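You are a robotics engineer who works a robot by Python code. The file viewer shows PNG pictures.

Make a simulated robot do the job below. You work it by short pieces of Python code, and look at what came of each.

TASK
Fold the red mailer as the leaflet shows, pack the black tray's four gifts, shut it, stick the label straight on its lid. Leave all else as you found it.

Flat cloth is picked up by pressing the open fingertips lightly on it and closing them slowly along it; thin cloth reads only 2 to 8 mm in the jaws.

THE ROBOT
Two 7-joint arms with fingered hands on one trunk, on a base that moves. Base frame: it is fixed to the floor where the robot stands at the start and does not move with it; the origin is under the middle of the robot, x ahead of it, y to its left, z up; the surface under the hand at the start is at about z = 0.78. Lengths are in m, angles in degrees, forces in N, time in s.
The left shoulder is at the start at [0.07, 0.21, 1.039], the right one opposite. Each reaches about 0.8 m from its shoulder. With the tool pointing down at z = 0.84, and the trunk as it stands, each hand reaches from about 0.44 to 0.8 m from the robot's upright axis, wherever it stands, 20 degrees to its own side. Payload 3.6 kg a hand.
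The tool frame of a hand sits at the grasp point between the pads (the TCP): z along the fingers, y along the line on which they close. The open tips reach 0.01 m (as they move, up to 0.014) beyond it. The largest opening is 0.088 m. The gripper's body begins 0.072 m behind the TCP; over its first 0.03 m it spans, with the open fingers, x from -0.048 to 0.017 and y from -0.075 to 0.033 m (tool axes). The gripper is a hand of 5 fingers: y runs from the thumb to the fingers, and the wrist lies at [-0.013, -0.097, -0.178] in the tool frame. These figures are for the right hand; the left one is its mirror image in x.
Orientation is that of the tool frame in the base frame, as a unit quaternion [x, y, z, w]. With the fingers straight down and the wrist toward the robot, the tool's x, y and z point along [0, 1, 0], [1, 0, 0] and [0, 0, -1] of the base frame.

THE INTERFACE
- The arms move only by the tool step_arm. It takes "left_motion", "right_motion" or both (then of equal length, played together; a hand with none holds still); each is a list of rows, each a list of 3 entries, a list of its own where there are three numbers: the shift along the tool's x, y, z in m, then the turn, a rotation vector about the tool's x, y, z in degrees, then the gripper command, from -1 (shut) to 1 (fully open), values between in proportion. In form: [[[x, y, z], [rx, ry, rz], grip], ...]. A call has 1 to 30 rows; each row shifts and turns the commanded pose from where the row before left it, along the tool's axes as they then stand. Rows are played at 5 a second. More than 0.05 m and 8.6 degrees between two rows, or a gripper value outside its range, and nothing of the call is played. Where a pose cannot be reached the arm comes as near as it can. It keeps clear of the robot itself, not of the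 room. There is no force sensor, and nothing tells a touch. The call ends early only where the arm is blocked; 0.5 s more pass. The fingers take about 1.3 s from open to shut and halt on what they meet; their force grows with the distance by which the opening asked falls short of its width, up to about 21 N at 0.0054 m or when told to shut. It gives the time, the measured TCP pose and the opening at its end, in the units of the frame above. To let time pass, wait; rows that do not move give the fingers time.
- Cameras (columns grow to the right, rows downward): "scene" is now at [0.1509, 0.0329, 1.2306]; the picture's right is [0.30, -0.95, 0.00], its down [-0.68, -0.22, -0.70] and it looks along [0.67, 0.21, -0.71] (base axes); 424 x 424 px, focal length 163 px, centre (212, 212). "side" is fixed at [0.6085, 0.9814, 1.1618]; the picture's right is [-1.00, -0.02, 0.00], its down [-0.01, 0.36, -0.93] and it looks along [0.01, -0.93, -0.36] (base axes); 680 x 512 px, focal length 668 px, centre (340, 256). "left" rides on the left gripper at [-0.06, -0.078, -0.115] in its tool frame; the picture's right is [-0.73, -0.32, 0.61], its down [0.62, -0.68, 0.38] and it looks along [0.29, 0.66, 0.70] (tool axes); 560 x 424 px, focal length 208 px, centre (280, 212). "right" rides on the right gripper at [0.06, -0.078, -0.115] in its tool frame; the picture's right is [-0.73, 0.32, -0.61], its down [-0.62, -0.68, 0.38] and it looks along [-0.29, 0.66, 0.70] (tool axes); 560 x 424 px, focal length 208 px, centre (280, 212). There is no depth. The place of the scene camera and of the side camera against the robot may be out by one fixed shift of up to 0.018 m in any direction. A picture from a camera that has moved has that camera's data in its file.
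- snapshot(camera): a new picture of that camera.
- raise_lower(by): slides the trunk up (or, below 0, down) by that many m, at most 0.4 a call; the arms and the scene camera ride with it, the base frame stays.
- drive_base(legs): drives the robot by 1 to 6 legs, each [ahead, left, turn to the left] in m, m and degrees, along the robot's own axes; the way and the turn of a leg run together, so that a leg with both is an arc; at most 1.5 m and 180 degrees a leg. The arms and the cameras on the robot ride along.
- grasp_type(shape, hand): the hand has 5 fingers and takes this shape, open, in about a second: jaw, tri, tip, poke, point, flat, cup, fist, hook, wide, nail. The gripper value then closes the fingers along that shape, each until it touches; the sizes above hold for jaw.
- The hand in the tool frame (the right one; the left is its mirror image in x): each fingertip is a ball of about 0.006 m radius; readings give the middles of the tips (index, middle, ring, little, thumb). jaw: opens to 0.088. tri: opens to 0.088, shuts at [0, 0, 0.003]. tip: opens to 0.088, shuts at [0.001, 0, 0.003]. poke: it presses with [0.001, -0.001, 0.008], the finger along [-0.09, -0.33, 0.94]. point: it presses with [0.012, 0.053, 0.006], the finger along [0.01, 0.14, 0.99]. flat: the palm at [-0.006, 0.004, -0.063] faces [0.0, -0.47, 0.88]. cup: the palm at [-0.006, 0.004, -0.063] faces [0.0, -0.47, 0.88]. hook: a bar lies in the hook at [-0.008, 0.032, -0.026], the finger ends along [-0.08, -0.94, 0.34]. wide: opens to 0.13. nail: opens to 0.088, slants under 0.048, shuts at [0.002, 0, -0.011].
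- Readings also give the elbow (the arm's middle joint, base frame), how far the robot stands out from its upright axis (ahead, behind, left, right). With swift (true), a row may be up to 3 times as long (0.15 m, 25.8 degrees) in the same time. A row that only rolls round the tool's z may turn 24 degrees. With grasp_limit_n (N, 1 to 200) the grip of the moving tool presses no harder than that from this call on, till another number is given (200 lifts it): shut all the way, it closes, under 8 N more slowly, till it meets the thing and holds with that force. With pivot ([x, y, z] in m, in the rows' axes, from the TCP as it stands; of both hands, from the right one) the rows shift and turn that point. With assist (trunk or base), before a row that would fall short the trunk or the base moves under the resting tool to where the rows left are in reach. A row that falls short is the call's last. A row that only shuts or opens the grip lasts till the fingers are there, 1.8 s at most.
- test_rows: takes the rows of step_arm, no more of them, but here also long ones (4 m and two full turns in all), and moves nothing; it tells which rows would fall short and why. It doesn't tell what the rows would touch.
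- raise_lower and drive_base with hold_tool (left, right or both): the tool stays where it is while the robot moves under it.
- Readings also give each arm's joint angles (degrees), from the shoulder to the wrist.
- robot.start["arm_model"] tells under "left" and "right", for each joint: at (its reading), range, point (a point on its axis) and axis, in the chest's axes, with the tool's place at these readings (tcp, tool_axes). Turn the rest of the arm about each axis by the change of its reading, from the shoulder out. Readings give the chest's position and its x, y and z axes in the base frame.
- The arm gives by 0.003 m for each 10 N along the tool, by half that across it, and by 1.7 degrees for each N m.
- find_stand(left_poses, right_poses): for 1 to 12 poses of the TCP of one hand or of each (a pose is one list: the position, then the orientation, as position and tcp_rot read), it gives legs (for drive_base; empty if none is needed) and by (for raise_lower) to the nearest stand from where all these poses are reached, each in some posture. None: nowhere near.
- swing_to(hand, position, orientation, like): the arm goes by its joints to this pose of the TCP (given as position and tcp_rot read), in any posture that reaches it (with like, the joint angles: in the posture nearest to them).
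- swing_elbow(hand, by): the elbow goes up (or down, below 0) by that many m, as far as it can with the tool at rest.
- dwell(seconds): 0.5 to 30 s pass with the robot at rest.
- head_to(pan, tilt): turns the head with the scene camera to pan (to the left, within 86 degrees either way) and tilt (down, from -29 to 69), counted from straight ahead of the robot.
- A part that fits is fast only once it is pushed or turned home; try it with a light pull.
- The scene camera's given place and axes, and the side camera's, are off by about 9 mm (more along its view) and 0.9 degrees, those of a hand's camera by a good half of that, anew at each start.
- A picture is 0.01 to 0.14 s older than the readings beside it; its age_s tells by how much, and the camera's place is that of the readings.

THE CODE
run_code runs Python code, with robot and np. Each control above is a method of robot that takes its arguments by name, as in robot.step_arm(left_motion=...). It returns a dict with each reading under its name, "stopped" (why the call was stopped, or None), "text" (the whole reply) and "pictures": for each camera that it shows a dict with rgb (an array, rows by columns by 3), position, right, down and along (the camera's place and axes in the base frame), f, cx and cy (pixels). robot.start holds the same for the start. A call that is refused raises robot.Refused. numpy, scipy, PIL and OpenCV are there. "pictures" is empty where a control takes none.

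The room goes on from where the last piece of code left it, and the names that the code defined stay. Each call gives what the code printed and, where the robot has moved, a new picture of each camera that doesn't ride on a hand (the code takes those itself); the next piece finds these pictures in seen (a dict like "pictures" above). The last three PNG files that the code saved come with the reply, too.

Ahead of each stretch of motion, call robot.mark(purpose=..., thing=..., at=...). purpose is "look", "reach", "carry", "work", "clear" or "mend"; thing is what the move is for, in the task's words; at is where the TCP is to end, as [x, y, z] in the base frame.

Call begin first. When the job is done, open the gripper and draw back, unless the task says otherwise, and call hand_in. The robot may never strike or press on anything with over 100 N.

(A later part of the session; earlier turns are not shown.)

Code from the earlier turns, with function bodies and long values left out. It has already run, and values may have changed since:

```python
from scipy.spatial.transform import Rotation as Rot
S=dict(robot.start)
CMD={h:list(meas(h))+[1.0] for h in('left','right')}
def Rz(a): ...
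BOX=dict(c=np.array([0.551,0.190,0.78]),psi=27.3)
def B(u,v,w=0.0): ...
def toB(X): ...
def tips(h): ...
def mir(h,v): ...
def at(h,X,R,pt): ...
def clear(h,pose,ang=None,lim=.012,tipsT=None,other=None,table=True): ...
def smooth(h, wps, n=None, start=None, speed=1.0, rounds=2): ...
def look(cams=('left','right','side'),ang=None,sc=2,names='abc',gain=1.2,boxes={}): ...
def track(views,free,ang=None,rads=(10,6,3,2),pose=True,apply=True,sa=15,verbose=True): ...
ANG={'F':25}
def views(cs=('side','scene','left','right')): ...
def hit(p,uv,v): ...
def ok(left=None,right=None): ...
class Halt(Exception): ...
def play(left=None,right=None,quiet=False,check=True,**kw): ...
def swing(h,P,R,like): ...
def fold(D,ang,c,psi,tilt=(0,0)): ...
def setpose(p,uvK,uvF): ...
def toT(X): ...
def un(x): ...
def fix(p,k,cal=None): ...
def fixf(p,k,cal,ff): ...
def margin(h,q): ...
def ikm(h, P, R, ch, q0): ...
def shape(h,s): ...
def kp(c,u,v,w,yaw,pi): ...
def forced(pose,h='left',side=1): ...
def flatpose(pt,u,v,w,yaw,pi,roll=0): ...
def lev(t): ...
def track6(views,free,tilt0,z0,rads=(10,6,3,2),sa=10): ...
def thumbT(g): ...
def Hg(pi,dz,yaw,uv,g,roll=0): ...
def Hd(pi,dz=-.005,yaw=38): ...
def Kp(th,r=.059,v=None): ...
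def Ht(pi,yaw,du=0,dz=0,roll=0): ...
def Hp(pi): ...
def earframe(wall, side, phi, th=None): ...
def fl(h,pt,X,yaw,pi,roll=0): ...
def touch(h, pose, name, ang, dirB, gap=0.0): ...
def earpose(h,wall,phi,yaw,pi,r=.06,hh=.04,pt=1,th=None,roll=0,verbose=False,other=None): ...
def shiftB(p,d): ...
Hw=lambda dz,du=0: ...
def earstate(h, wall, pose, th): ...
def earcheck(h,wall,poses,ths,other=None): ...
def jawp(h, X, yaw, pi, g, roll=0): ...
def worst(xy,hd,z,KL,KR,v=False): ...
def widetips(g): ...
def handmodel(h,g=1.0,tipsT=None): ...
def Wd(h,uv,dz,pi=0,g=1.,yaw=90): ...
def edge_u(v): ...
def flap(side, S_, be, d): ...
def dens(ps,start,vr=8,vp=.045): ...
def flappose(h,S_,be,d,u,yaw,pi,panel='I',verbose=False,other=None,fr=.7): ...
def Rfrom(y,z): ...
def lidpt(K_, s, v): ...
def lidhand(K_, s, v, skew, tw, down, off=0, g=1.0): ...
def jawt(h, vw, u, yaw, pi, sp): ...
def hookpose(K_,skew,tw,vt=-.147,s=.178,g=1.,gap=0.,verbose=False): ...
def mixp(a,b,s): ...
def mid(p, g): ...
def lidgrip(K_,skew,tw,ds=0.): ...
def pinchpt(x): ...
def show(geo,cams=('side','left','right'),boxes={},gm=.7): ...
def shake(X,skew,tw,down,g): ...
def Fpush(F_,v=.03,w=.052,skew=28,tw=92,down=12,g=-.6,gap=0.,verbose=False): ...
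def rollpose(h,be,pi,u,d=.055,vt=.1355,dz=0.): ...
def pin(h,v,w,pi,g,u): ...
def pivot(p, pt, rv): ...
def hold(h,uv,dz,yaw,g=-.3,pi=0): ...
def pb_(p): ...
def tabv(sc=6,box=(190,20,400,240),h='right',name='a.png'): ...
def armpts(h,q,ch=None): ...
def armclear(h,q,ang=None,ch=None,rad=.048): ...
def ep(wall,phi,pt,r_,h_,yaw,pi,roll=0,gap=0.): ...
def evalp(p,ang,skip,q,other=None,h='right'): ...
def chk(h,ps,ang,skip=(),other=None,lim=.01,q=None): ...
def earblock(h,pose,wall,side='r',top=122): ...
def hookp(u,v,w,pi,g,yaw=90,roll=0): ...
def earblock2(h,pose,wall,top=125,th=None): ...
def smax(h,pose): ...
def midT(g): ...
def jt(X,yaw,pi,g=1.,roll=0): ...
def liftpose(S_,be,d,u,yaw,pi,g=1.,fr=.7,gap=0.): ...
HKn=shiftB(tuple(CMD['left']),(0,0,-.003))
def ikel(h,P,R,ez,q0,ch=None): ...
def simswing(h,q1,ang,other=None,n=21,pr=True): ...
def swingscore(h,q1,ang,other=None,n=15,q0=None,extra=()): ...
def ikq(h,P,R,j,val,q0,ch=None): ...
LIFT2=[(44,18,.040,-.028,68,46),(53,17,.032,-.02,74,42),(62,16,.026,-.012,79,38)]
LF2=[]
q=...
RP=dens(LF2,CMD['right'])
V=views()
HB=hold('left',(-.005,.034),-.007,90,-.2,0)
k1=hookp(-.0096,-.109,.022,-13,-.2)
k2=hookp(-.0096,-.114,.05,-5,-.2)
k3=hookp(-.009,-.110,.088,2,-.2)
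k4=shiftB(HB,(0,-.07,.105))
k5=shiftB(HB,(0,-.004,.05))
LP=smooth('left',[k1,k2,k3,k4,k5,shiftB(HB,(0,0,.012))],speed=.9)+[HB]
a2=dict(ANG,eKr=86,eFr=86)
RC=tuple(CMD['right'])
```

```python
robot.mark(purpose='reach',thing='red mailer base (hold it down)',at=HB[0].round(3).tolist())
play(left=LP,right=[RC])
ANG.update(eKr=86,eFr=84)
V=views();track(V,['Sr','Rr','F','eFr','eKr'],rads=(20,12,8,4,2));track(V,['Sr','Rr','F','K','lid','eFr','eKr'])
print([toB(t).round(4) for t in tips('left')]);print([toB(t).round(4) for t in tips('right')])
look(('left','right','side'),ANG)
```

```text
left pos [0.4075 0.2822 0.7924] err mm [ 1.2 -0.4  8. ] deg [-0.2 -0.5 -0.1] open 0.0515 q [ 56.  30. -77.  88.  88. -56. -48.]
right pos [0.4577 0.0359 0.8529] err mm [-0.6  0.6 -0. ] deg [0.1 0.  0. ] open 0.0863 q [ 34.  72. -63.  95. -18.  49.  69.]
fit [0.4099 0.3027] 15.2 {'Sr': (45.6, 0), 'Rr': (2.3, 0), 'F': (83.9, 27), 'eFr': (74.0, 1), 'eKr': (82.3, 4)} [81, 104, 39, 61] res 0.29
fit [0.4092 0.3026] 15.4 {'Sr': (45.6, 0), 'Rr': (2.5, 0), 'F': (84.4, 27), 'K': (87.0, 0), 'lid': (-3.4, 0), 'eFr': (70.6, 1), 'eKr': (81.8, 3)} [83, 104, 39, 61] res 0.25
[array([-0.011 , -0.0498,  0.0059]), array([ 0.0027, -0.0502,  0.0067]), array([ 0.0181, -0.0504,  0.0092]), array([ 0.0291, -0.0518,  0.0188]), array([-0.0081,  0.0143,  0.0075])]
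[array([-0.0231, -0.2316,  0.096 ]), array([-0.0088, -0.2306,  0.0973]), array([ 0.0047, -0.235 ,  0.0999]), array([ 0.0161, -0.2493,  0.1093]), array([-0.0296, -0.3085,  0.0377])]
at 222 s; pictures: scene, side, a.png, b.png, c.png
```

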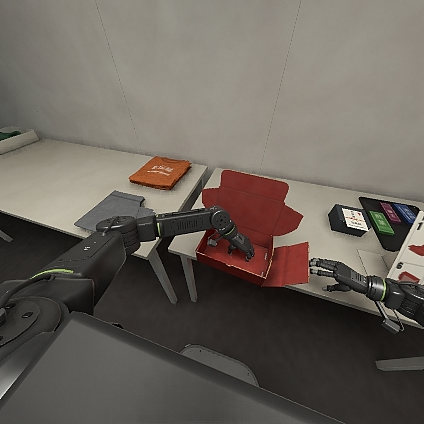

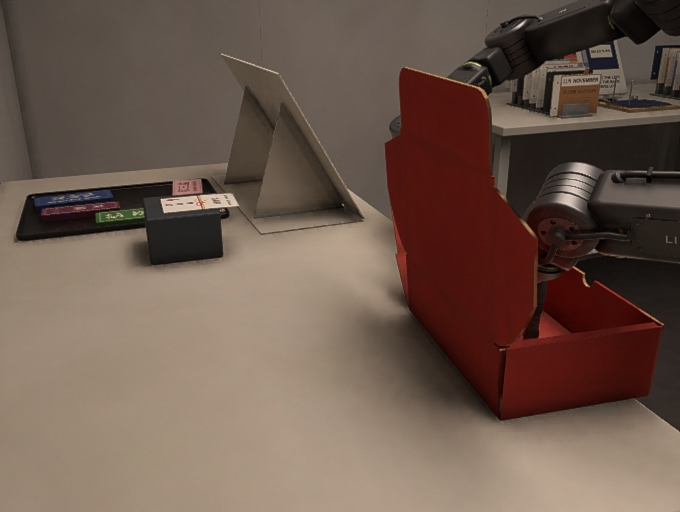

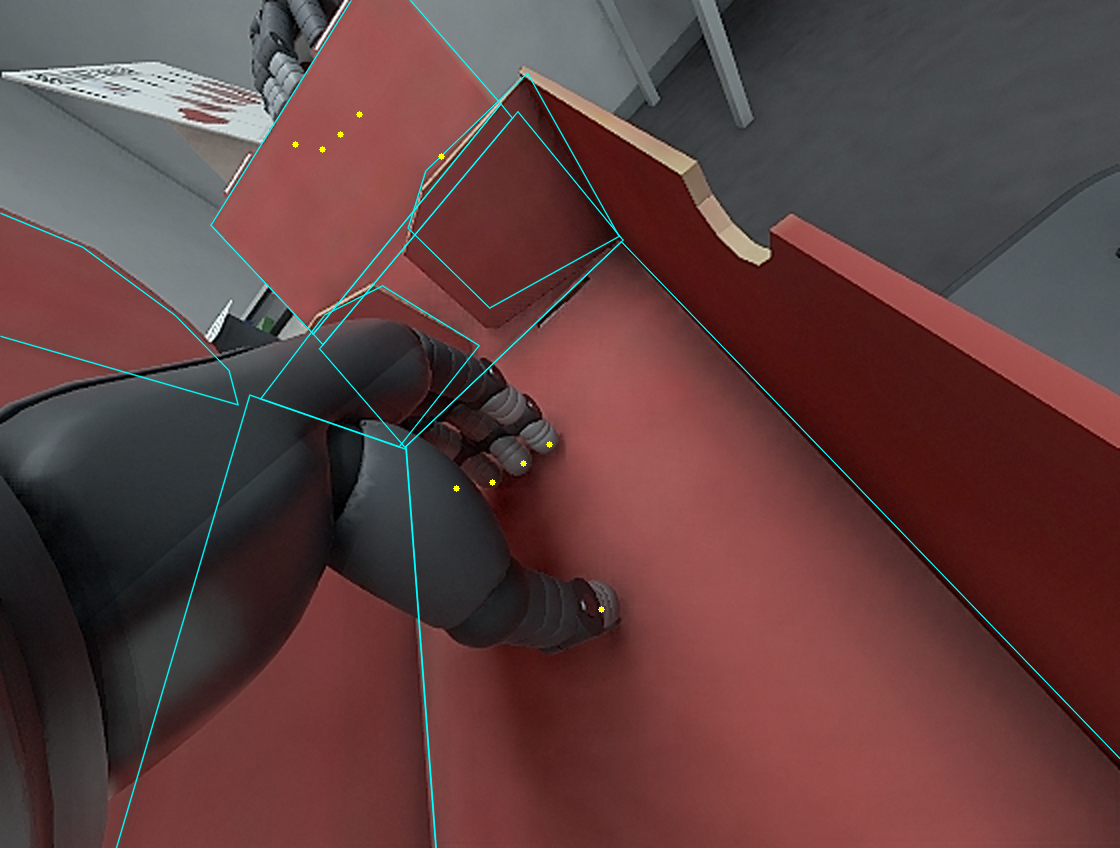

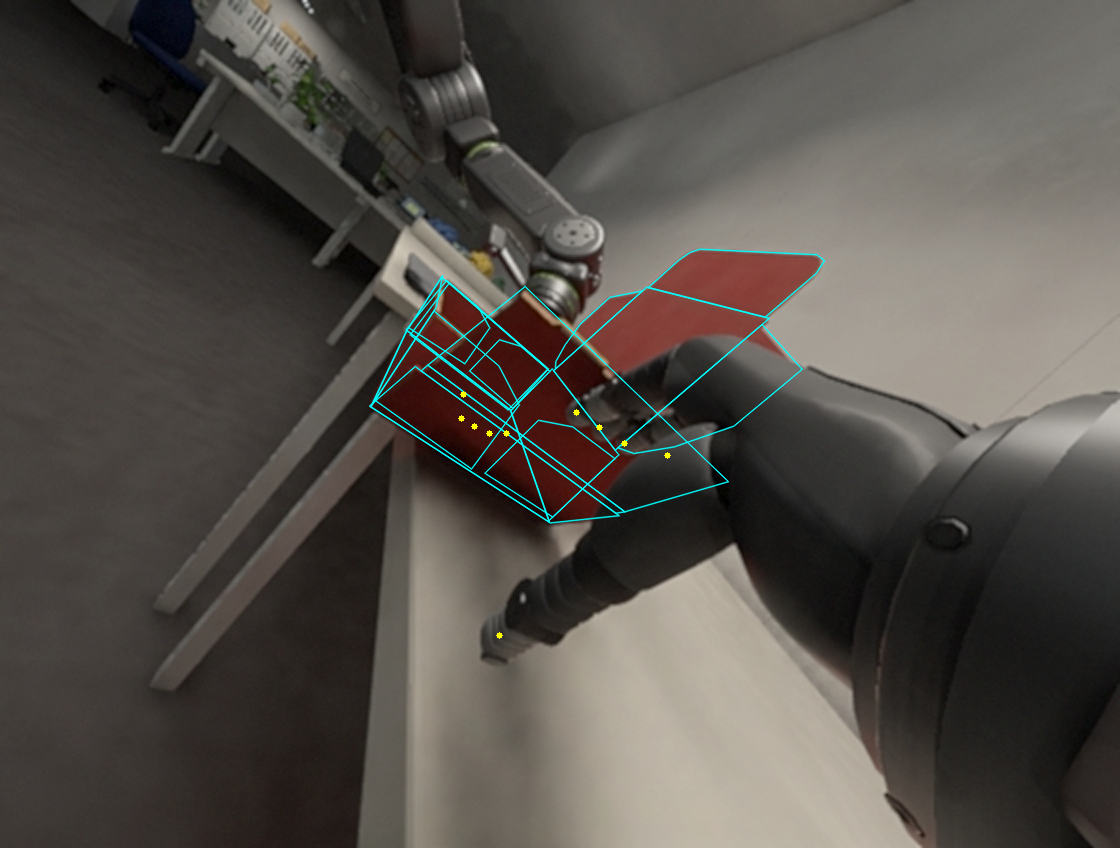

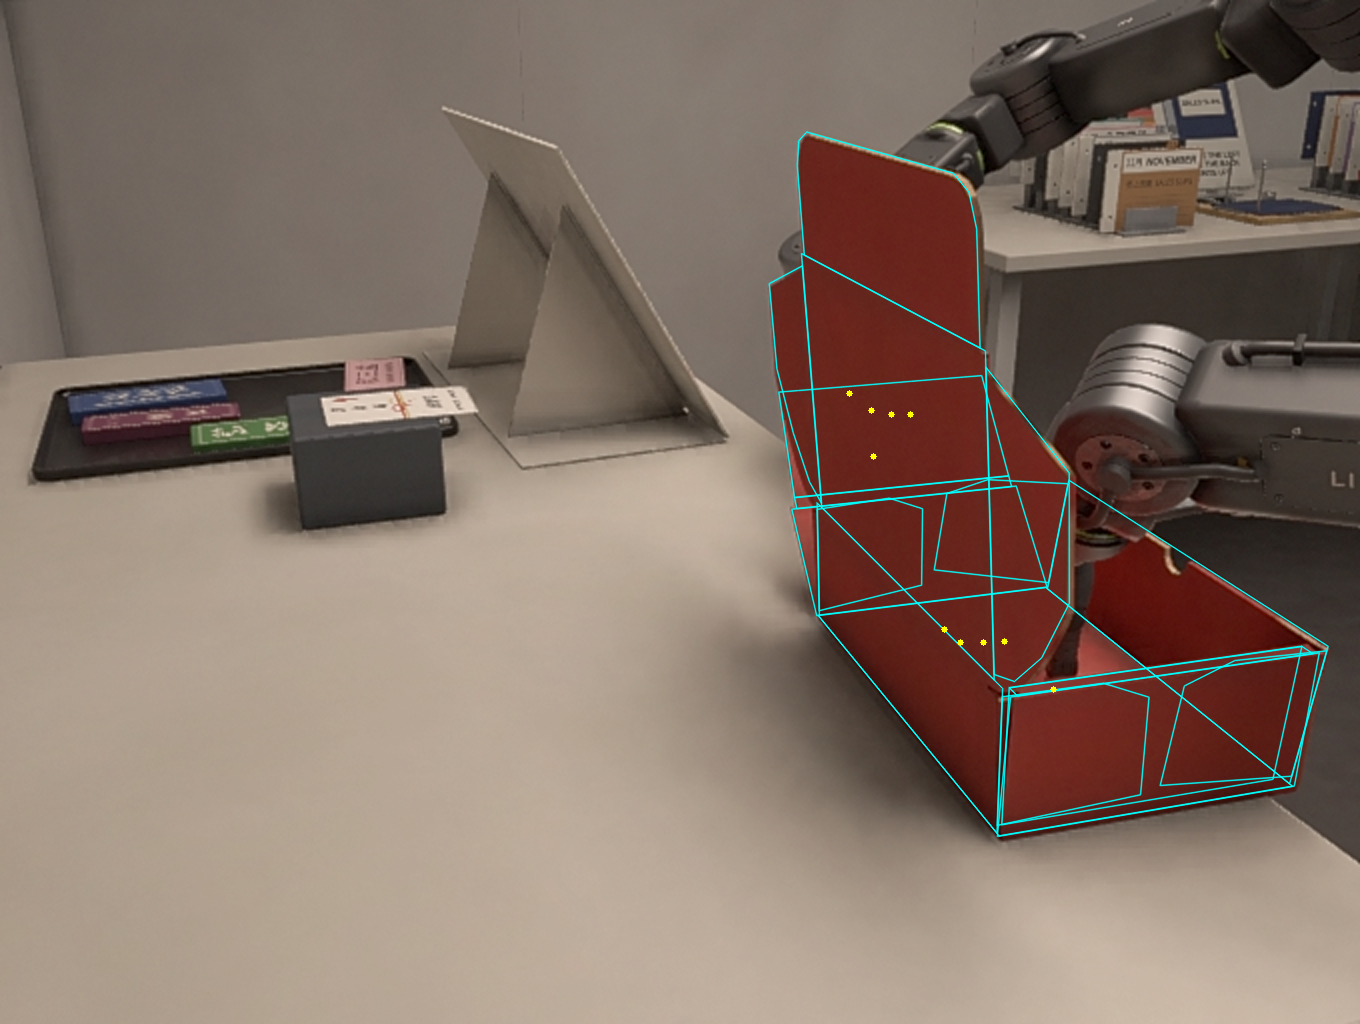

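```python
ANG.update(eFr=79,eKr=82)
HBc=tuple(CMD['left'])
LIFT3=[(52,10,.045,-.008,79,38),(60,13,.038,-.007,81,36),(70,13,.033,-.005,83,34),(80,13,.033,-.003,85,31),(88,14,.036,0,86,29)]
LF3=[];q=np.array(S['right_joint angles'],float)
for a in LIFT3:
    p,ang,t=liftpose(*a);q,e,c=evalp(p,dict(ang,eFr=88,eKr=88),'Ir',q,HBc);LF3.append(p);print(a,t,q.round(),c,[x for x in clear('left',HBc,ang,lim=.03) if x[:2] in('Sr','Rr','Ir')])
RP=dens(LF3,CMD['right'])
robot.mark(purpose='work',thing='right side wall: push it upright',at=RP[-1][0].round(3).tolist())
play(left=[HBc],right=RP)
ANG.update(Sr=86,Rr=10,Ir=5,eFr=88,eKr=88)
V=views();track(V,['Sr','Rr'],rads=(12,8,4,2))
look(('left','right','side'),ANG)
```

```text
(52, 10, 0.045, -0.008, 79, 38) m s-4 [-0.009 -0.214  0.117] [ 34.  71. -64.  99. -19.  42.  71.] [] []
(60, 13, 0.038, -0.007, 81, 36) m s-1 [-0.008 -0.192  0.124] [ 39.  69. -67. 101. -25.  40.  78.] [] []
(70, 13, 0.033, -0.005, 83, 34) it s-0 [-0.019 -0.166  0.111] [ 44.  67. -70. 102. -30.  39.  85.] [] []
(80, 13, 0.033, -0.003, 85, 31) mt s-0 [-0.003 -0.146  0.116] [ 50.  65. -73. 103. -37.  39.  93.] [] []
(88, 14, 0.036, 0, 86, 29) mt s-0 [-0.    -0.128  0.121] [ 54.  62. -76. 104. -42.  38.  99.] [] []
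left pos [0.4074 0.283  0.7928] err mm [1.1 0.4 8.4] deg [-0.2 -0.4 -0.1] open 0.0551 q [ 57.  30. -77.  88.  88. -56. -47.]
right pos [0.4438 0.1319 0.8821] err mm [ 0.5 -0.8 -0.5] deg [-0.1 -0.  -0.2] open 0.0864 q [ 54.  63. -75. 104. -43.  38. 100.]
fit [0.4095 0.3024] 15.5 {'Sr': (82.7, 0), 'Rr': (19.2, 0)} [70, 74, 21, 73] res 0.33
at 223 s; pictures: scene, side, a.png, b.png, c.png
```

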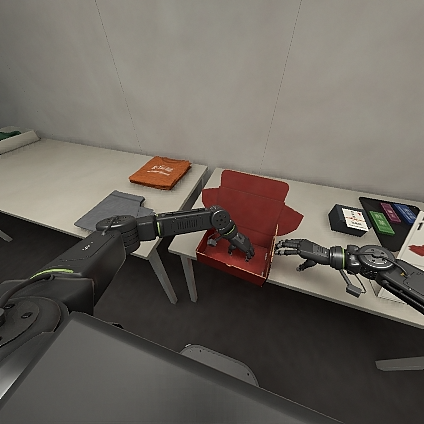

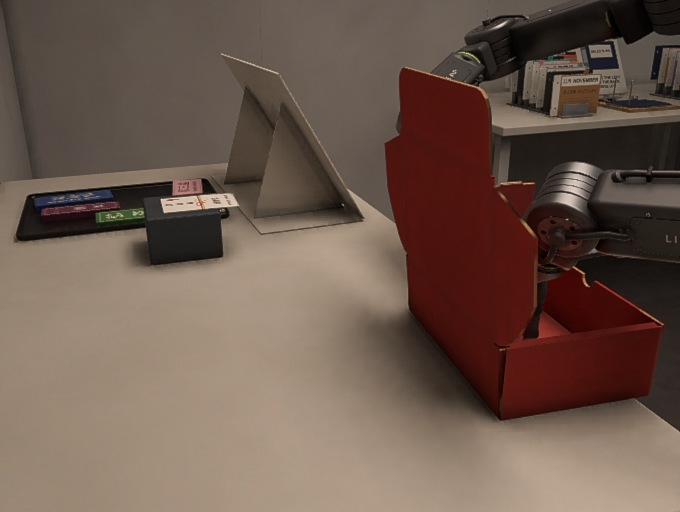

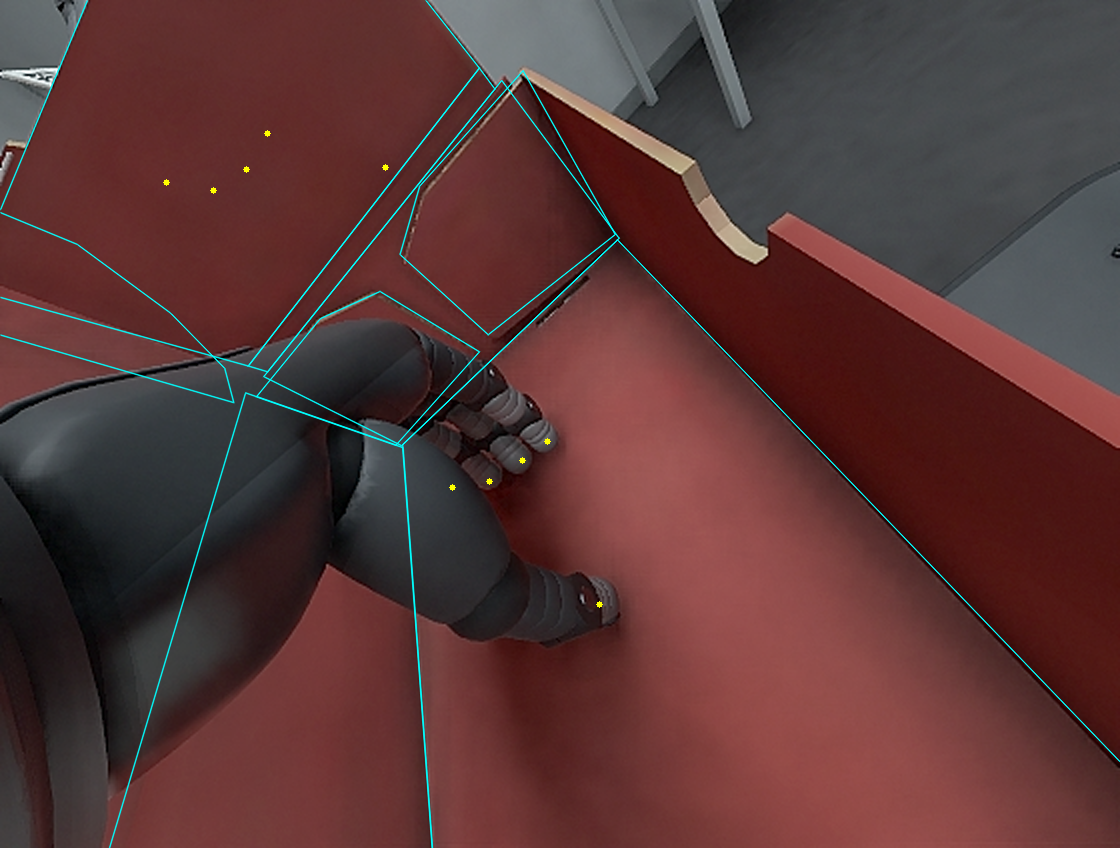

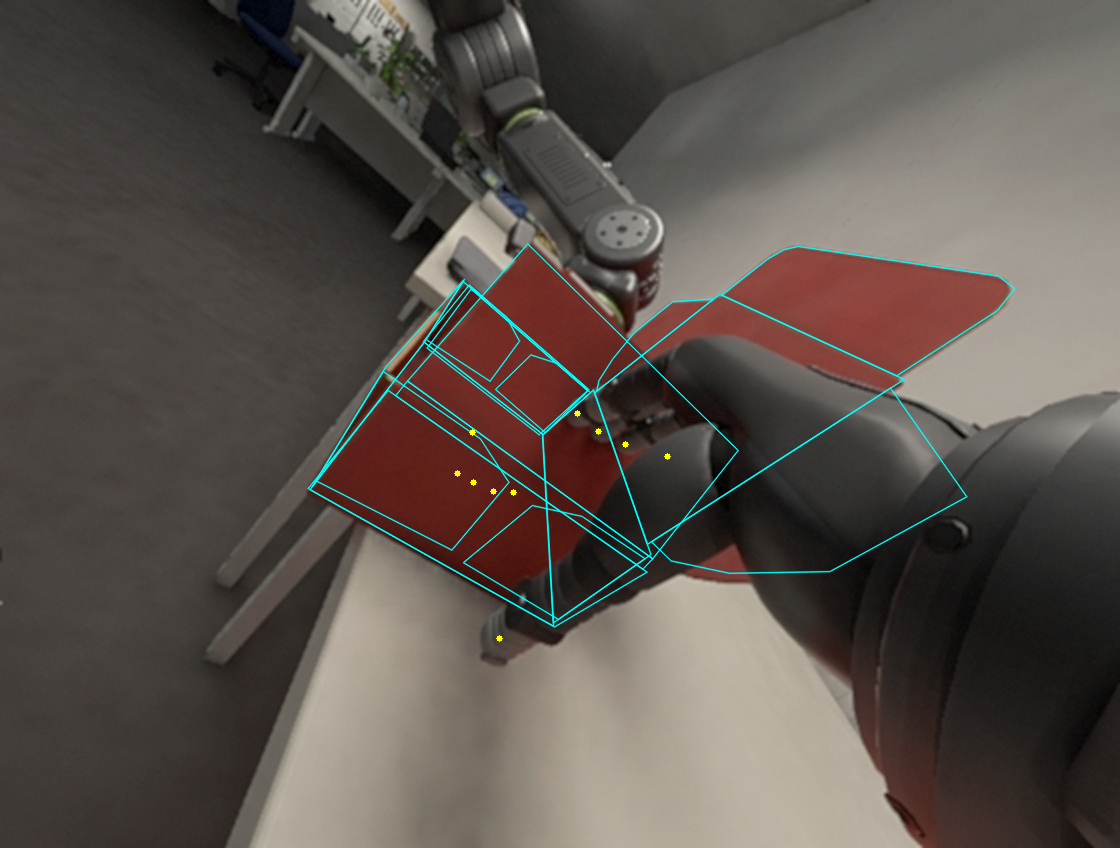

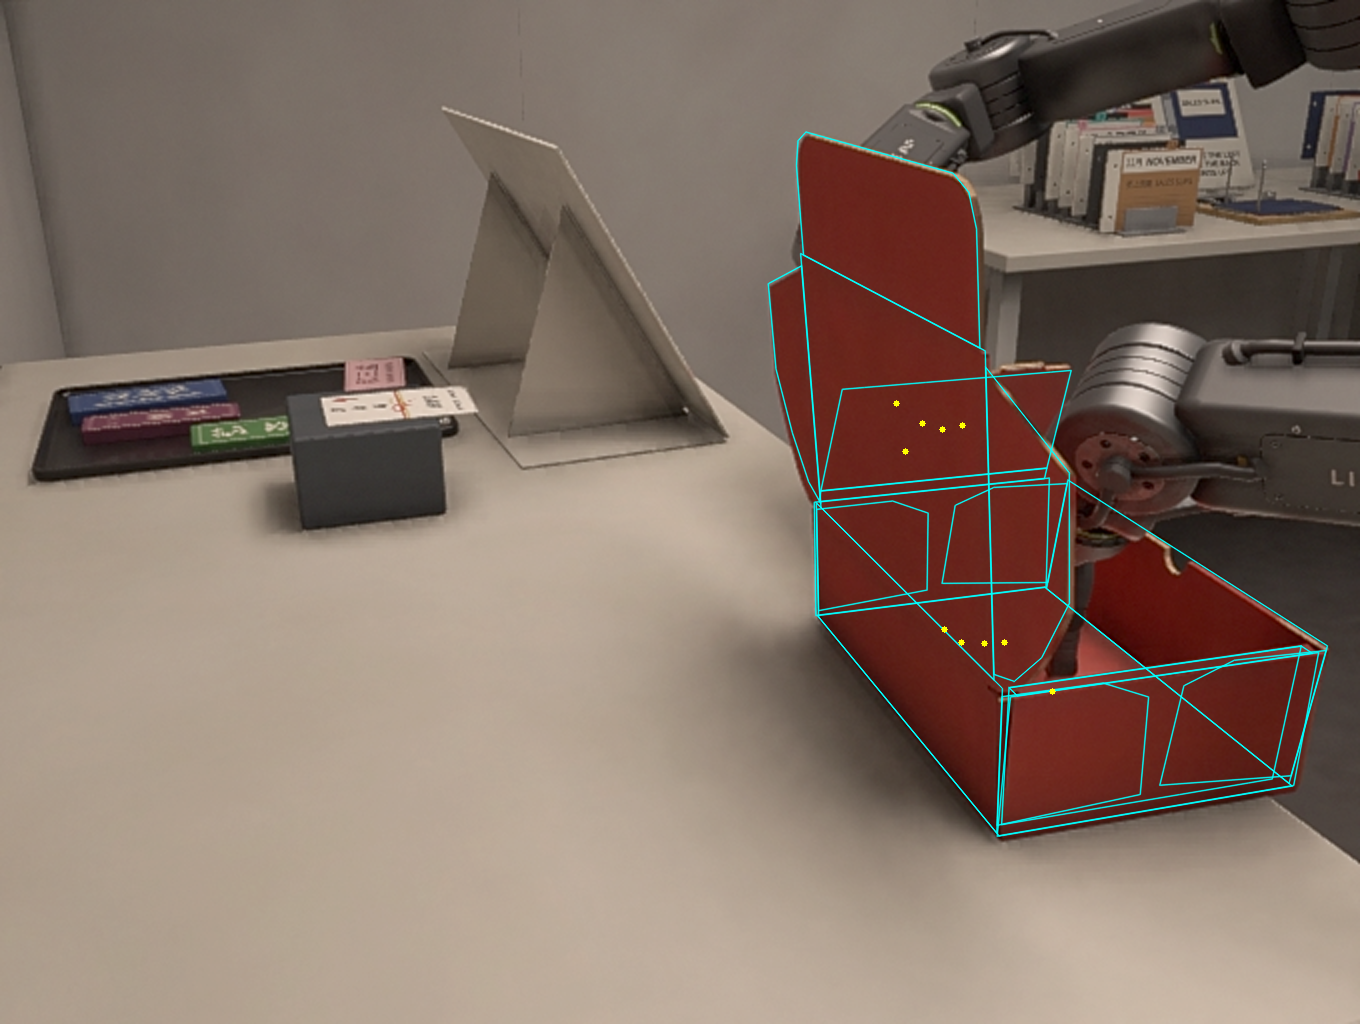

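```python
Rb=HBc[1]
def Rp_(pi): return Rot.from_rotvec(Rz(BOX['psi'])@np.radians([-pi,0,0])).as_matrix()@Rb   # pitch>0: fingers tilt to -v
def wk(pt,X,pi,g): R=Rp_(pi);return (at('left',X,R,widetips(g)[pt]),R,g)
Xm=HBc[0]+Rb@mir('left',widetips(-.2)[1]);Xm[2]=.7835+.0062-.004
LP=[wk(1,Xm,-5,-.2)]+[wk(1,Xm,pi,g) for pi,g in((-5,.05),(-4.5,.3),(-4,.52),(-3,.72))]
LP.append(wk(1,Xm,0,.72));Xt=LP[-1][0]+LP[-1][1]@mir('left',widetips(.72)[4]);Xt[2]=.7835+.0062-.004
LP+=[wk(4,Xt,pi,g) for pi,g in((3,.72),(4,.5),(4.5,.25),(5,0),(6,-.25))]
Xt2=Xt-[0,0,.002];LP+=[wk(4,Xt,2,-.25),wk(4,Xt2,-1,-.25)]
for p in LP: print([toB(p[0]+p[1]@mir('left',widetips(p[2])[k])).round(4) for k in(1,4)])
RC=tuple(CMD['right'])
chk('left',LP,ANG,skip=('base','table'),other=RC);print(ok(LP))
```

```text
[array([ 0.0016, -0.0498,  0.0022]), array([-0.0094,  0.013 ,  0.0089])]
[array([ 0.0016, -0.0498,  0.0022]), array([-0.0099,  0.029 ,  0.0103])]
[array([ 0.0016, -0.0498,  0.0022]), array([-0.0103,  0.0451,  0.0109])]
[array([ 0.0016, -0.0498,  0.0022]), array([-0.0108,  0.0592,  0.011 ])]
[array([ 0.0016, -0.0498,  0.0022]), array([-0.0112,  0.0722,  0.0098])]
[array([ 0.0016, -0.0498,  0.0022]), array([-0.0112,  0.0724,  0.0034])]
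[array([ 0.0016, -0.0497,  0.0074]), array([-0.0112,  0.0724,  0.0022])]
[array([ 0.0011, -0.0355,  0.0085]), array([-0.0112,  0.0724,  0.0022])]
[array([ 0.0006, -0.0194,  0.0082]), array([-0.0112,  0.0724,  0.0022])]
[array([ 0.0002, -0.0034,  0.0076]), array([-0.0112,  0.0724,  0.0022])]
[array([-0.0003,  0.0127,  0.0073]), array([-0.0112,  0.0724,  0.0022])]
[array([-0.0003,  0.0125,  0.0031]), array([-0.0112,  0.0724,  0.0022])]
[array([-0.0003,  0.0125, -0.002 ]), array([-0.0112,  0.0724,  0.0002])]
  l 5 [-0.009  0.012 -0.002] [ 58.  34. -81.  87.  94. -54. -53.] 0.0 ['ARM~Sl 27', 'ARM~Rl 22', 'ARM~Il 22']
  l 6 [-0.009  0.011  0.   ] [ 57.  34. -79.  86.  97. -53. -56.] 0.0 ['ARM~eFl 28', 'ARM~eKl 28', 'ARM~Sl 22', 'ARM~Rl 17', 'ARM~Il 17']
  l 7 [-0.01   0.019  0.005] [ 57.  36. -78.  87.  98. -53. -58.] 0.0 ['ARM~eFl 26', 'ARM~eKl 26', 'ARM~Sl 19', 'ARM~Rl 16', 'ARM~Il 16']
  l 8 [-0.01   0.027  0.007] [ 56.  37. -78.  87.  99. -54. -59.] 0.0 ['ARM~eFl 24', 'ARM~eKl 24', 'ARM~Sl 17', 'ARM~Rl 14', 'ARM~Il 14']
  l 9 [-0.01   0.035  0.007] [ 56.  38. -77.  87. 101. -54. -61.] 0.0 ['ARM~eFl 21', 'ARM~eKl 22', 'ARM~Sl 13', 'ARM~Rl 12', 'ARM~Il 12']
  l 10 [-0.01   0.043  0.007] [ 55.  39. -76.  86. 102. -54. -63.] 0.0 ['ARM~eFl 19', 'ARM~eKl 19', 'ARM~Sl 10', 'ARM~Rl 10', 'ARM~Il 10']
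  l 11 [-0.01   0.043  0.005] [ 57.  38. -78.  87.  98. -55. -59.] 0.0 ['ARM~eFl 22', 'ARM~eKl 23', 'ARM~Sl 14', 'ARM~Rl 13', 'ARM~Il 13']
  l 12 [-0.01   0.042  0.001] [ 58.  37. -80.  88.  95. -55. -55.] 0.0 ['ARM~eFl 24', 'ARM~eKl 24', 'ARM~Sl 16', 'ARM~Rl 14', 'ARM~Il 14']
OK
at 223 s; pictures: scene, side
```

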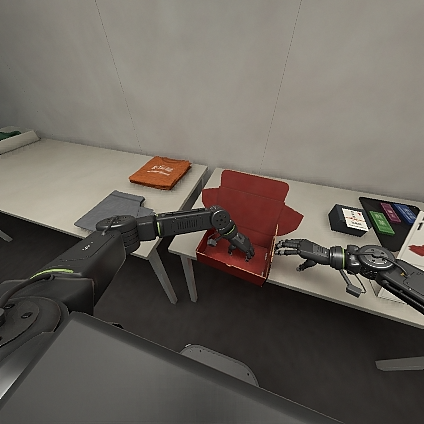

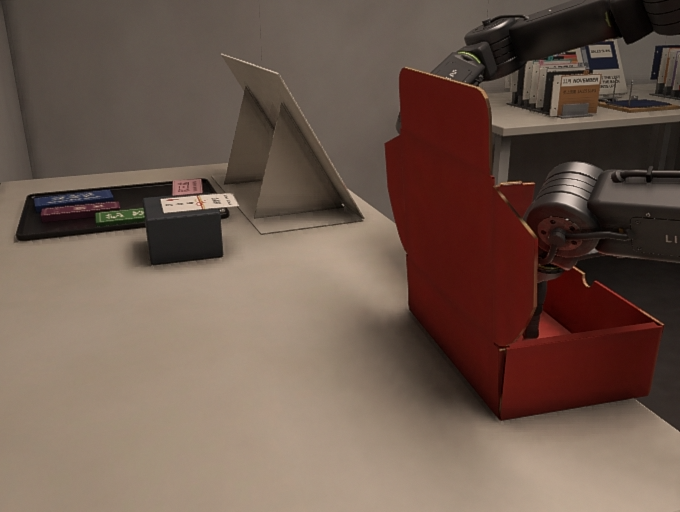

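```python
robot.mark(purpose='reach',thing='red mailer base (shift the hold to the left)',at=LP[-1][0].round(3).tolist())
play(left=LP[:9],right=[RC])
print(S['left_fingertips'],widetips(.25)[[1,4]])
print([toB(t).round(4) for t in tips('left')])
V=views();track(V,['Sr','Rr'],rads=(12,8,4,2),apply=False)
```

```text
left pos [0.3931 0.3252 0.7916] err mm [ 0.2 -0.5  0.9] deg [ 0.8 -0.1  0.2] open 0.0855 q [ 53.  37. -73.  89.  94. -56. -56.]
right pos [0.4438 0.1328 0.8821] err mm [ 0.5  0.1 -0.5] deg [-0.  -0.   0.1] open 0.0864 q [ 54.  63. -75. 104. -42.  38.  99.]
[[-0.0045, 0.0436, 0.0046], [0.0095, 0.048, 0.0029], [0.0232, 0.0466, -0.0005], [0.0362, 0.0461, -0.0149], [0.0009, -0.0509, 0.0014]] [[-0.009       0.0465      0.00257955]
 [ 0.         -0.045875    0.00137955]]
[array([-0.0128, -0.0176,  0.0063]), array([ 0.0014, -0.0214,  0.0084]), array([ 0.015 , -0.0194,  0.0117]), array([ 0.0279, -0.0175,  0.0261]), array([-0.0105,  0.077 ,  0.0034])]
fit [0.4047 0.3189] 15.3 {'Sr': (76.0, 0), 'Rr': (17.7, 0)} [74, 67, 27, 69] res 0.27
at 226 s; pictures: scene, side
```

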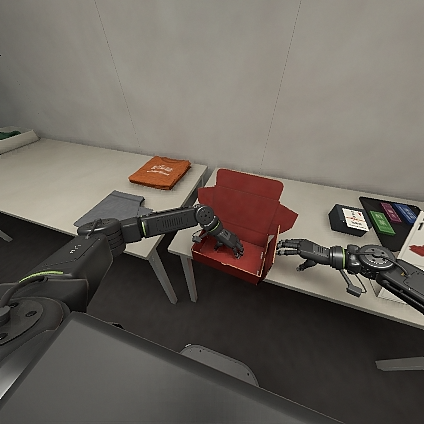

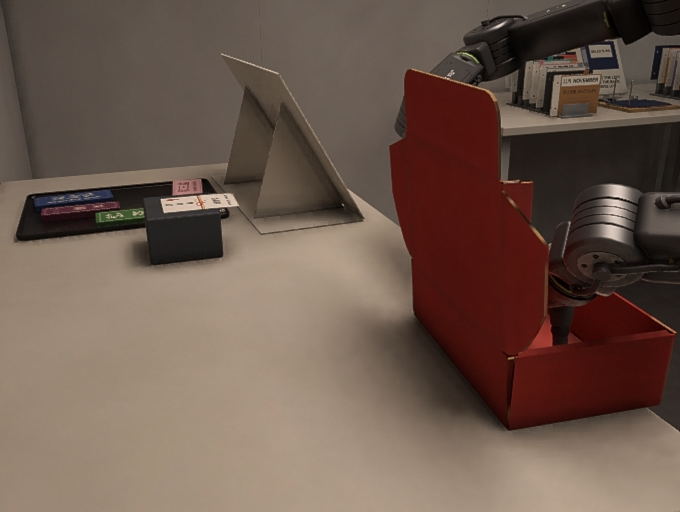

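```python
track(V,['Sr','Rr'],rads=(12,8,4,2))
Xt=tips('left')[4].copy();Xt[2]=.7835+.0062-.006;Xt=Xt+B(0,-.003,0)-B(0,0,0)
LP=[wk(4,Xt,pi,g) for pi,g in((5,.1),(6,-.05),(6.5,-.2),(7,-.35),(7,-.35))]
LP+=[wk(4,Xt,2,-.35),wk(4,Xt-[0,0,.0005],-1,-.35)]
play(left=LP,right=[RC])
V=views();track(V,['Sr','Rr'],rads=(12,8,4,2))
print(S['left_fingertips']);print([toB(t).round(4) for t in tips('left')],[toB(t).round(4) for t in tips('right')],toT(BOX['c']))
look(('left','right','side'),ANG)
```

```text
fit [0.4047 0.3189] 15.3 {'Sr': (76.0, 0), 'Rr': (17.7, 0)} [74, 67, 27, 69] res 0.27
left pos [0.3886 0.3472 0.7927] err mm [1.1 1.8 8.1] deg [-0.3 -0.5  0.1] open 0.0405 q [ 56.  38. -75.  89.  93. -58. -55.]
right pos [0.4426 0.1334 0.8834] err mm [-0.7  0.7  0.8] deg [-0.  -0.   0.1] open 0.0864 q [ 54.  63. -75. 104. -43.  38. 100.]
fit [0.3996 0.3351] 14.8 {'Sr': (76.3, 0), 'Rr': (-1.2, 0)} [78, 79, 29, 63] res 0.33
[[-0.0056, 0.0236, 0.0029], [0.009, 0.0261, 0.0031], [0.0223, 0.0271, 0.0001], [0.0359, 0.0292, -0.0091], [0.0002, -0.0297, 0.0037]]
[array([-0.0121, -0.0092,  0.006 ]), array([ 0.0026, -0.0111,  0.0059]), array([ 0.0159, -0.0115,  0.009 ]), array([ 0.0295, -0.0131,  0.0183]), array([-0.0086,  0.0443,  0.0058])] [array([-0.0128, -0.1631,  0.1198]), array([ 0.0025, -0.1612,  0.1213]), array([ 0.0152, -0.1639,  0.1239]), array([ 0.0273, -0.1748,  0.1368]), array([-0.0121, -0.2494,  0.0748])] [ 0.064 -0.232]
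at 229 s; pictures: scene, side, a.png, b.png, c.png
```

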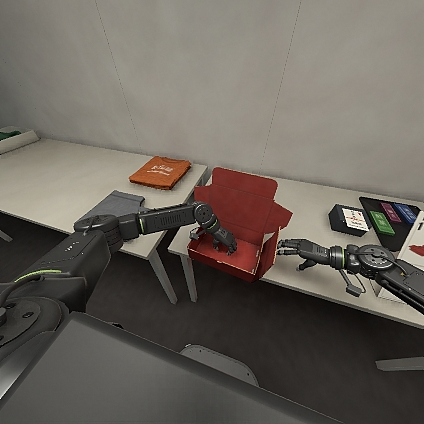

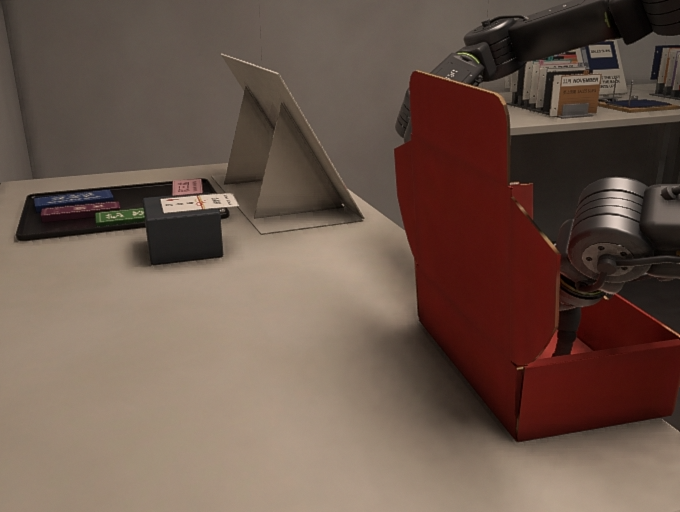

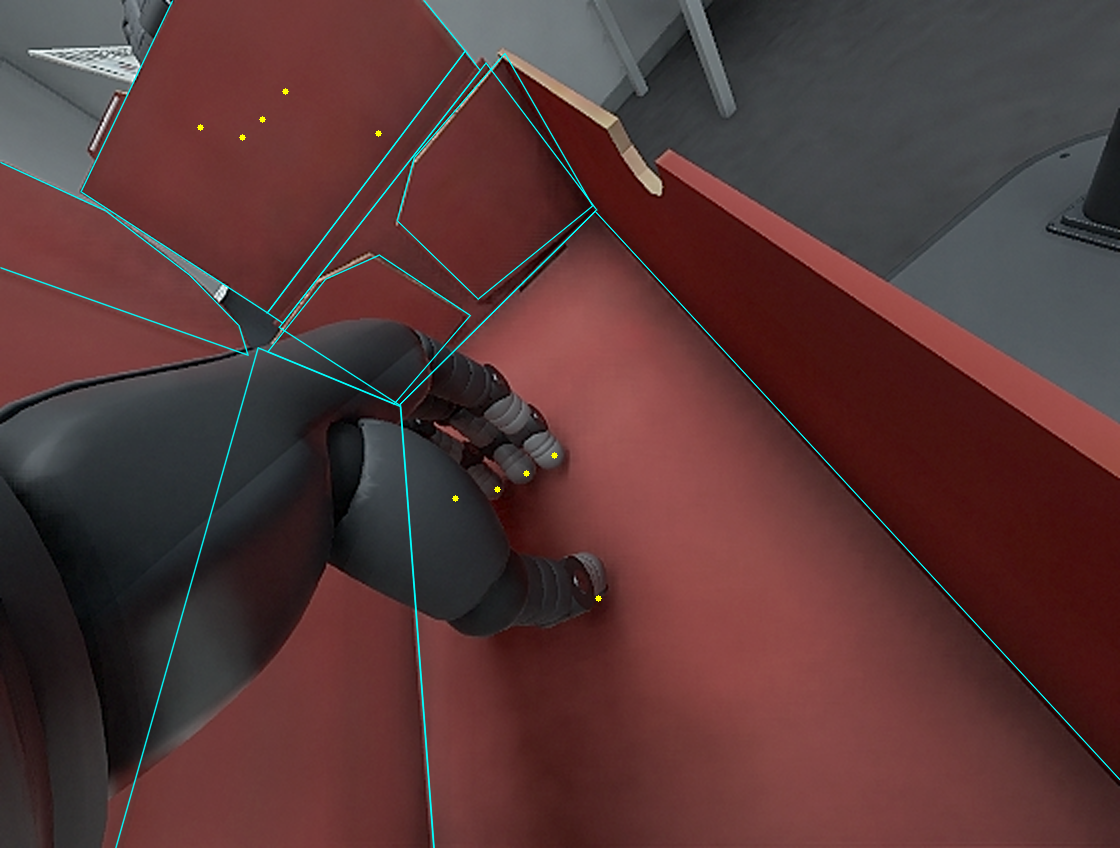

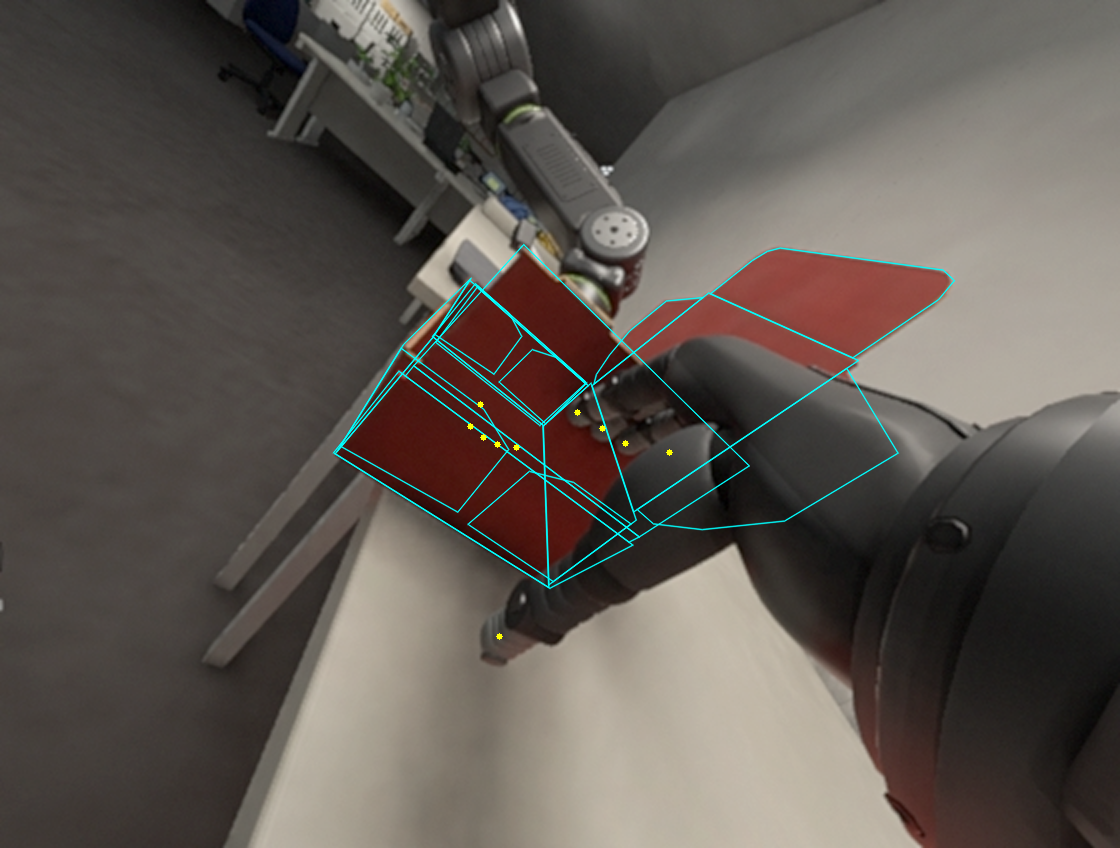

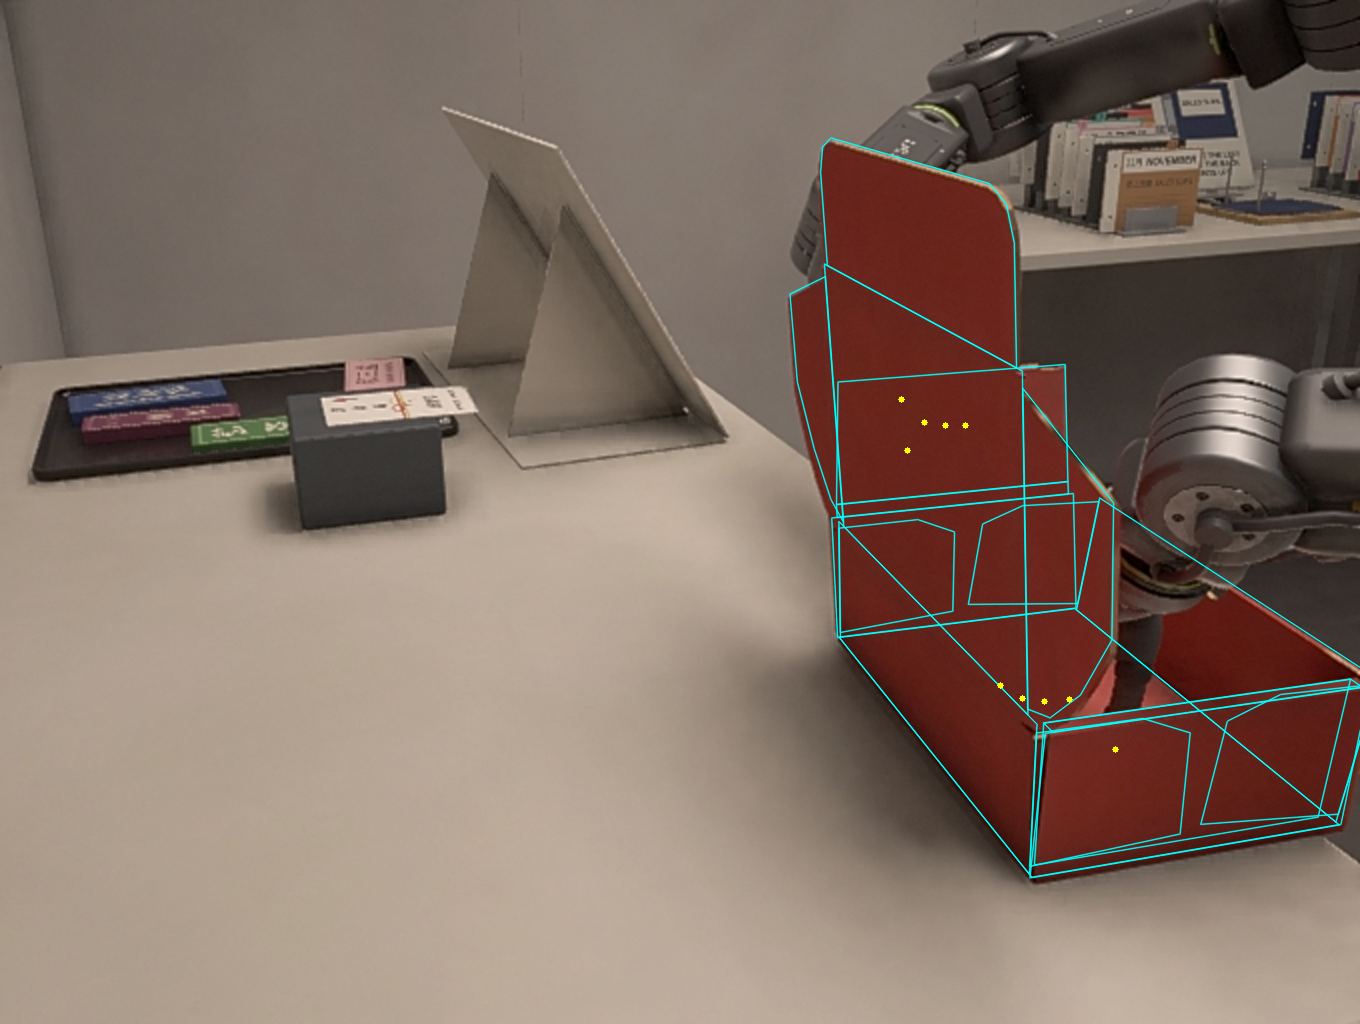

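```python
HBc=tuple(CMD['left']);ANG.update(eFr=89,eKr=89)
q=np.array(S['right_joint angles'],float);RL=[]
for a in [(86,15,.042,.002,88,29),(90,32,.047,.003,89,28),(90,52,.052,.004,90,26),(90,72,.054,.005,90,24,.9)]:
    p,ang,t=liftpose(*a);q,e,c=evalp(p,ang,'Ir',q,HBc);RL.append(p);print(a,t,q.round(),round(e,1),c,[x for x in clear('left',HBc,ang,lim=.03) if x[:2] in('Sr','Rr','Ir')],toB(p[0]+p[1]@thumbT(p[2])).round(3))
for b,pi in((90,22),(108,18),(125,13),(140,8),(152,4),(162,1)):
    p=rollpose('right',b,pi,-.004);r_=min(92,.72*b);ang=dict(ANG,Sr=90,Rr=r_,Ir=b-r_);q,e,c=evalp(p,ang,'zz',q,HBc);RL.append(p)
    print(b,round(p[2],2),q.round(),round(e,1),c,[x for x in clear('left',HBc,ang,lim=.03) if x[:2] in('Sr','Rr','Ir')],toB(p[0]+p[1]@thumbT(p[2])).round(3))
print(ok([HBc],dens(RL,CMD['right'])))
```

```text
(86, 15, 0.042, 0.002, 88, 29) mt s-0 [ 0.002 -0.131  0.127] [ 57.  58. -78. 104. -46.  36. 104.] 0.0 [] [] [-0.01  -0.219  0.08 ]
(90, 32, 0.047, 0.003, 89, 28) mt s-0 [ 0.003 -0.105  0.128] [ 60.  55. -80. 104. -50.  35. 109.] 0.0 [] [] [-0.008 -0.195  0.082]
(90, 52, 0.052, 0.004, 90, 26) mt s-0 [ 0.004 -0.085  0.121] [ 63.  51. -83. 102. -53.  34. 113.] 0.0 [] [] [-0.005 -0.176  0.079]
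(90, 72, 0.054, 0.005, 90, 24, 0.9) mt s-0 [ 0.005 -0.071  0.106] [ 65.  48. -86. 101. -57.  32. 117.] 0.0 [] [] [-0.004 -0.159  0.069]
90 0.49 [ 66.  44. -89.  99. -60.  31. 120.] 0.0 ['eFr~tht 4', 'eKr~tht 7', 'Sr~tht 1', 'Rr~tht 4', 'Ir~mt -1', 'OTHER mt~m 31'] ['Ir~m 15'] [-0.004 -0.135  0.059]
108 0.46 [ 68.  43. -93.  98. -65.  30. 125.] 0.0 ['eFr~tht 3', 'eKr~tht 7', 'Sr~tht 1', 'Rr~th 4', 'Ir~mt -1', 'OTHER mt~m 24'] ['Ir~m 9'] [-0.004 -0.135  0.045]
125 0.31 [ 72.  41. -98.  97. -70.  30. 131.] 0.0 ['eFr~tht 3', 'eKr~tht 6', 'Sr~tht 1', 'Rr~th 4', 'Ir~it -1', 'OTHER m~m 21'] ['Ir~m 11'] [-0.004 -0.135  0.036]
140 0.1 [  75.   39. -102.   97.  -75.   31.  138.] 0.0 ['eFr~tht 3', 'eKr~tht 6', 'Sr~tht 1', 'Rr~th 3', 'Ir~it -0', 'OTHER m~m 21'] ['Ir~m 27'] [-0.004 -0.135  0.031]
152 -0.11 [  77.   37. -105.   97.  -78.   33.  143.] 0.0 ['eFr~tht 3', 'eKr~tht 6', 'Sr~tht 1', 'Rr~th 3', 'Ir~it -0', 'OTHER m~m 24'] [] [-0.004 -0.135  0.028]
162 -0.3 [  79.   36. -106.   97.  -81.   34.  146.] 0.0 ['eFr~tht 3', 'eKr~tht 6', 'Sr~tht 1', 'Rr~th 2', 'Ir~it -0', 'OTHER m~m 27'] [] [-0.004 -0.135  0.025]
OK
at 229 s; pictures: scene, side
```

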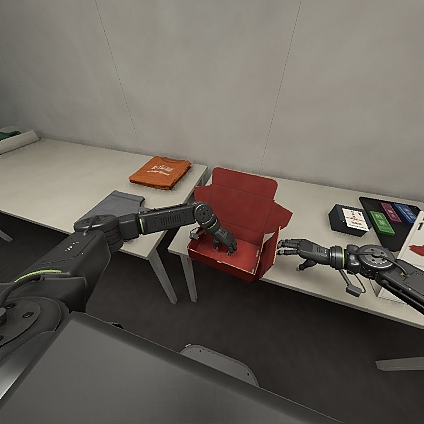

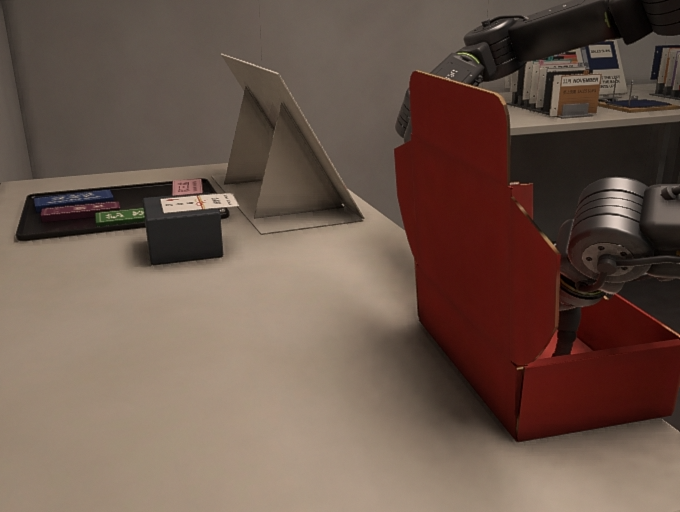

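```python
RP=dens(RL[:4]+[mixp(RL[3],RL[4],.5),RL[4],RL[5]],CMD['right'])
robot.mark(purpose='work',thing='right inner wall: roll it over the ears',at=RL[-1][0].round(3).tolist())
play(left=[HBc],right=RP)
ANG.update(Sr=90,Rr=76,Ir=32)
V=views();track(V,['Sr','Rr','Ir','F'],rads=(12,8,4,2))
print([toB(t).round(4) for t in tips('right')])
look(('left','right','side'),ANG)
```

```text
left pos [0.3889 0.347  0.792 ] err mm [1.4 1.6 7.4] deg [-0.7 -0.6  0. ] open 0.0469 q [ 56.  38. -74.  89.  93. -58. -55.]
right pos [0.4206 0.2406 0.8442] err mm [-0.6  2.6  2. ] deg [ 0.1  0.  -0.1] open 0.0791 q [ 68.  43. -93.  98. -65.  30. 125.]
fit [0.3991 0.3348] 15.2 {'Sr': (88.2, 0), 'Rr': (71.5, 0), 'Ir': (34.3, 35), 'F': (84.6, 49)} [76, 92, 31, 64] res 0.5
[array([-0.0083, -0.0606,  0.0659]), array([ 0.0057, -0.0557,  0.0705]), array([ 0.0192, -0.0599,  0.0725]), array([ 0.0311, -0.0622,  0.0842]), array([-0.0047, -0.1315,  0.0451])]
at 231 s; pictures: scene, side, a.png, b.png, c.png
```

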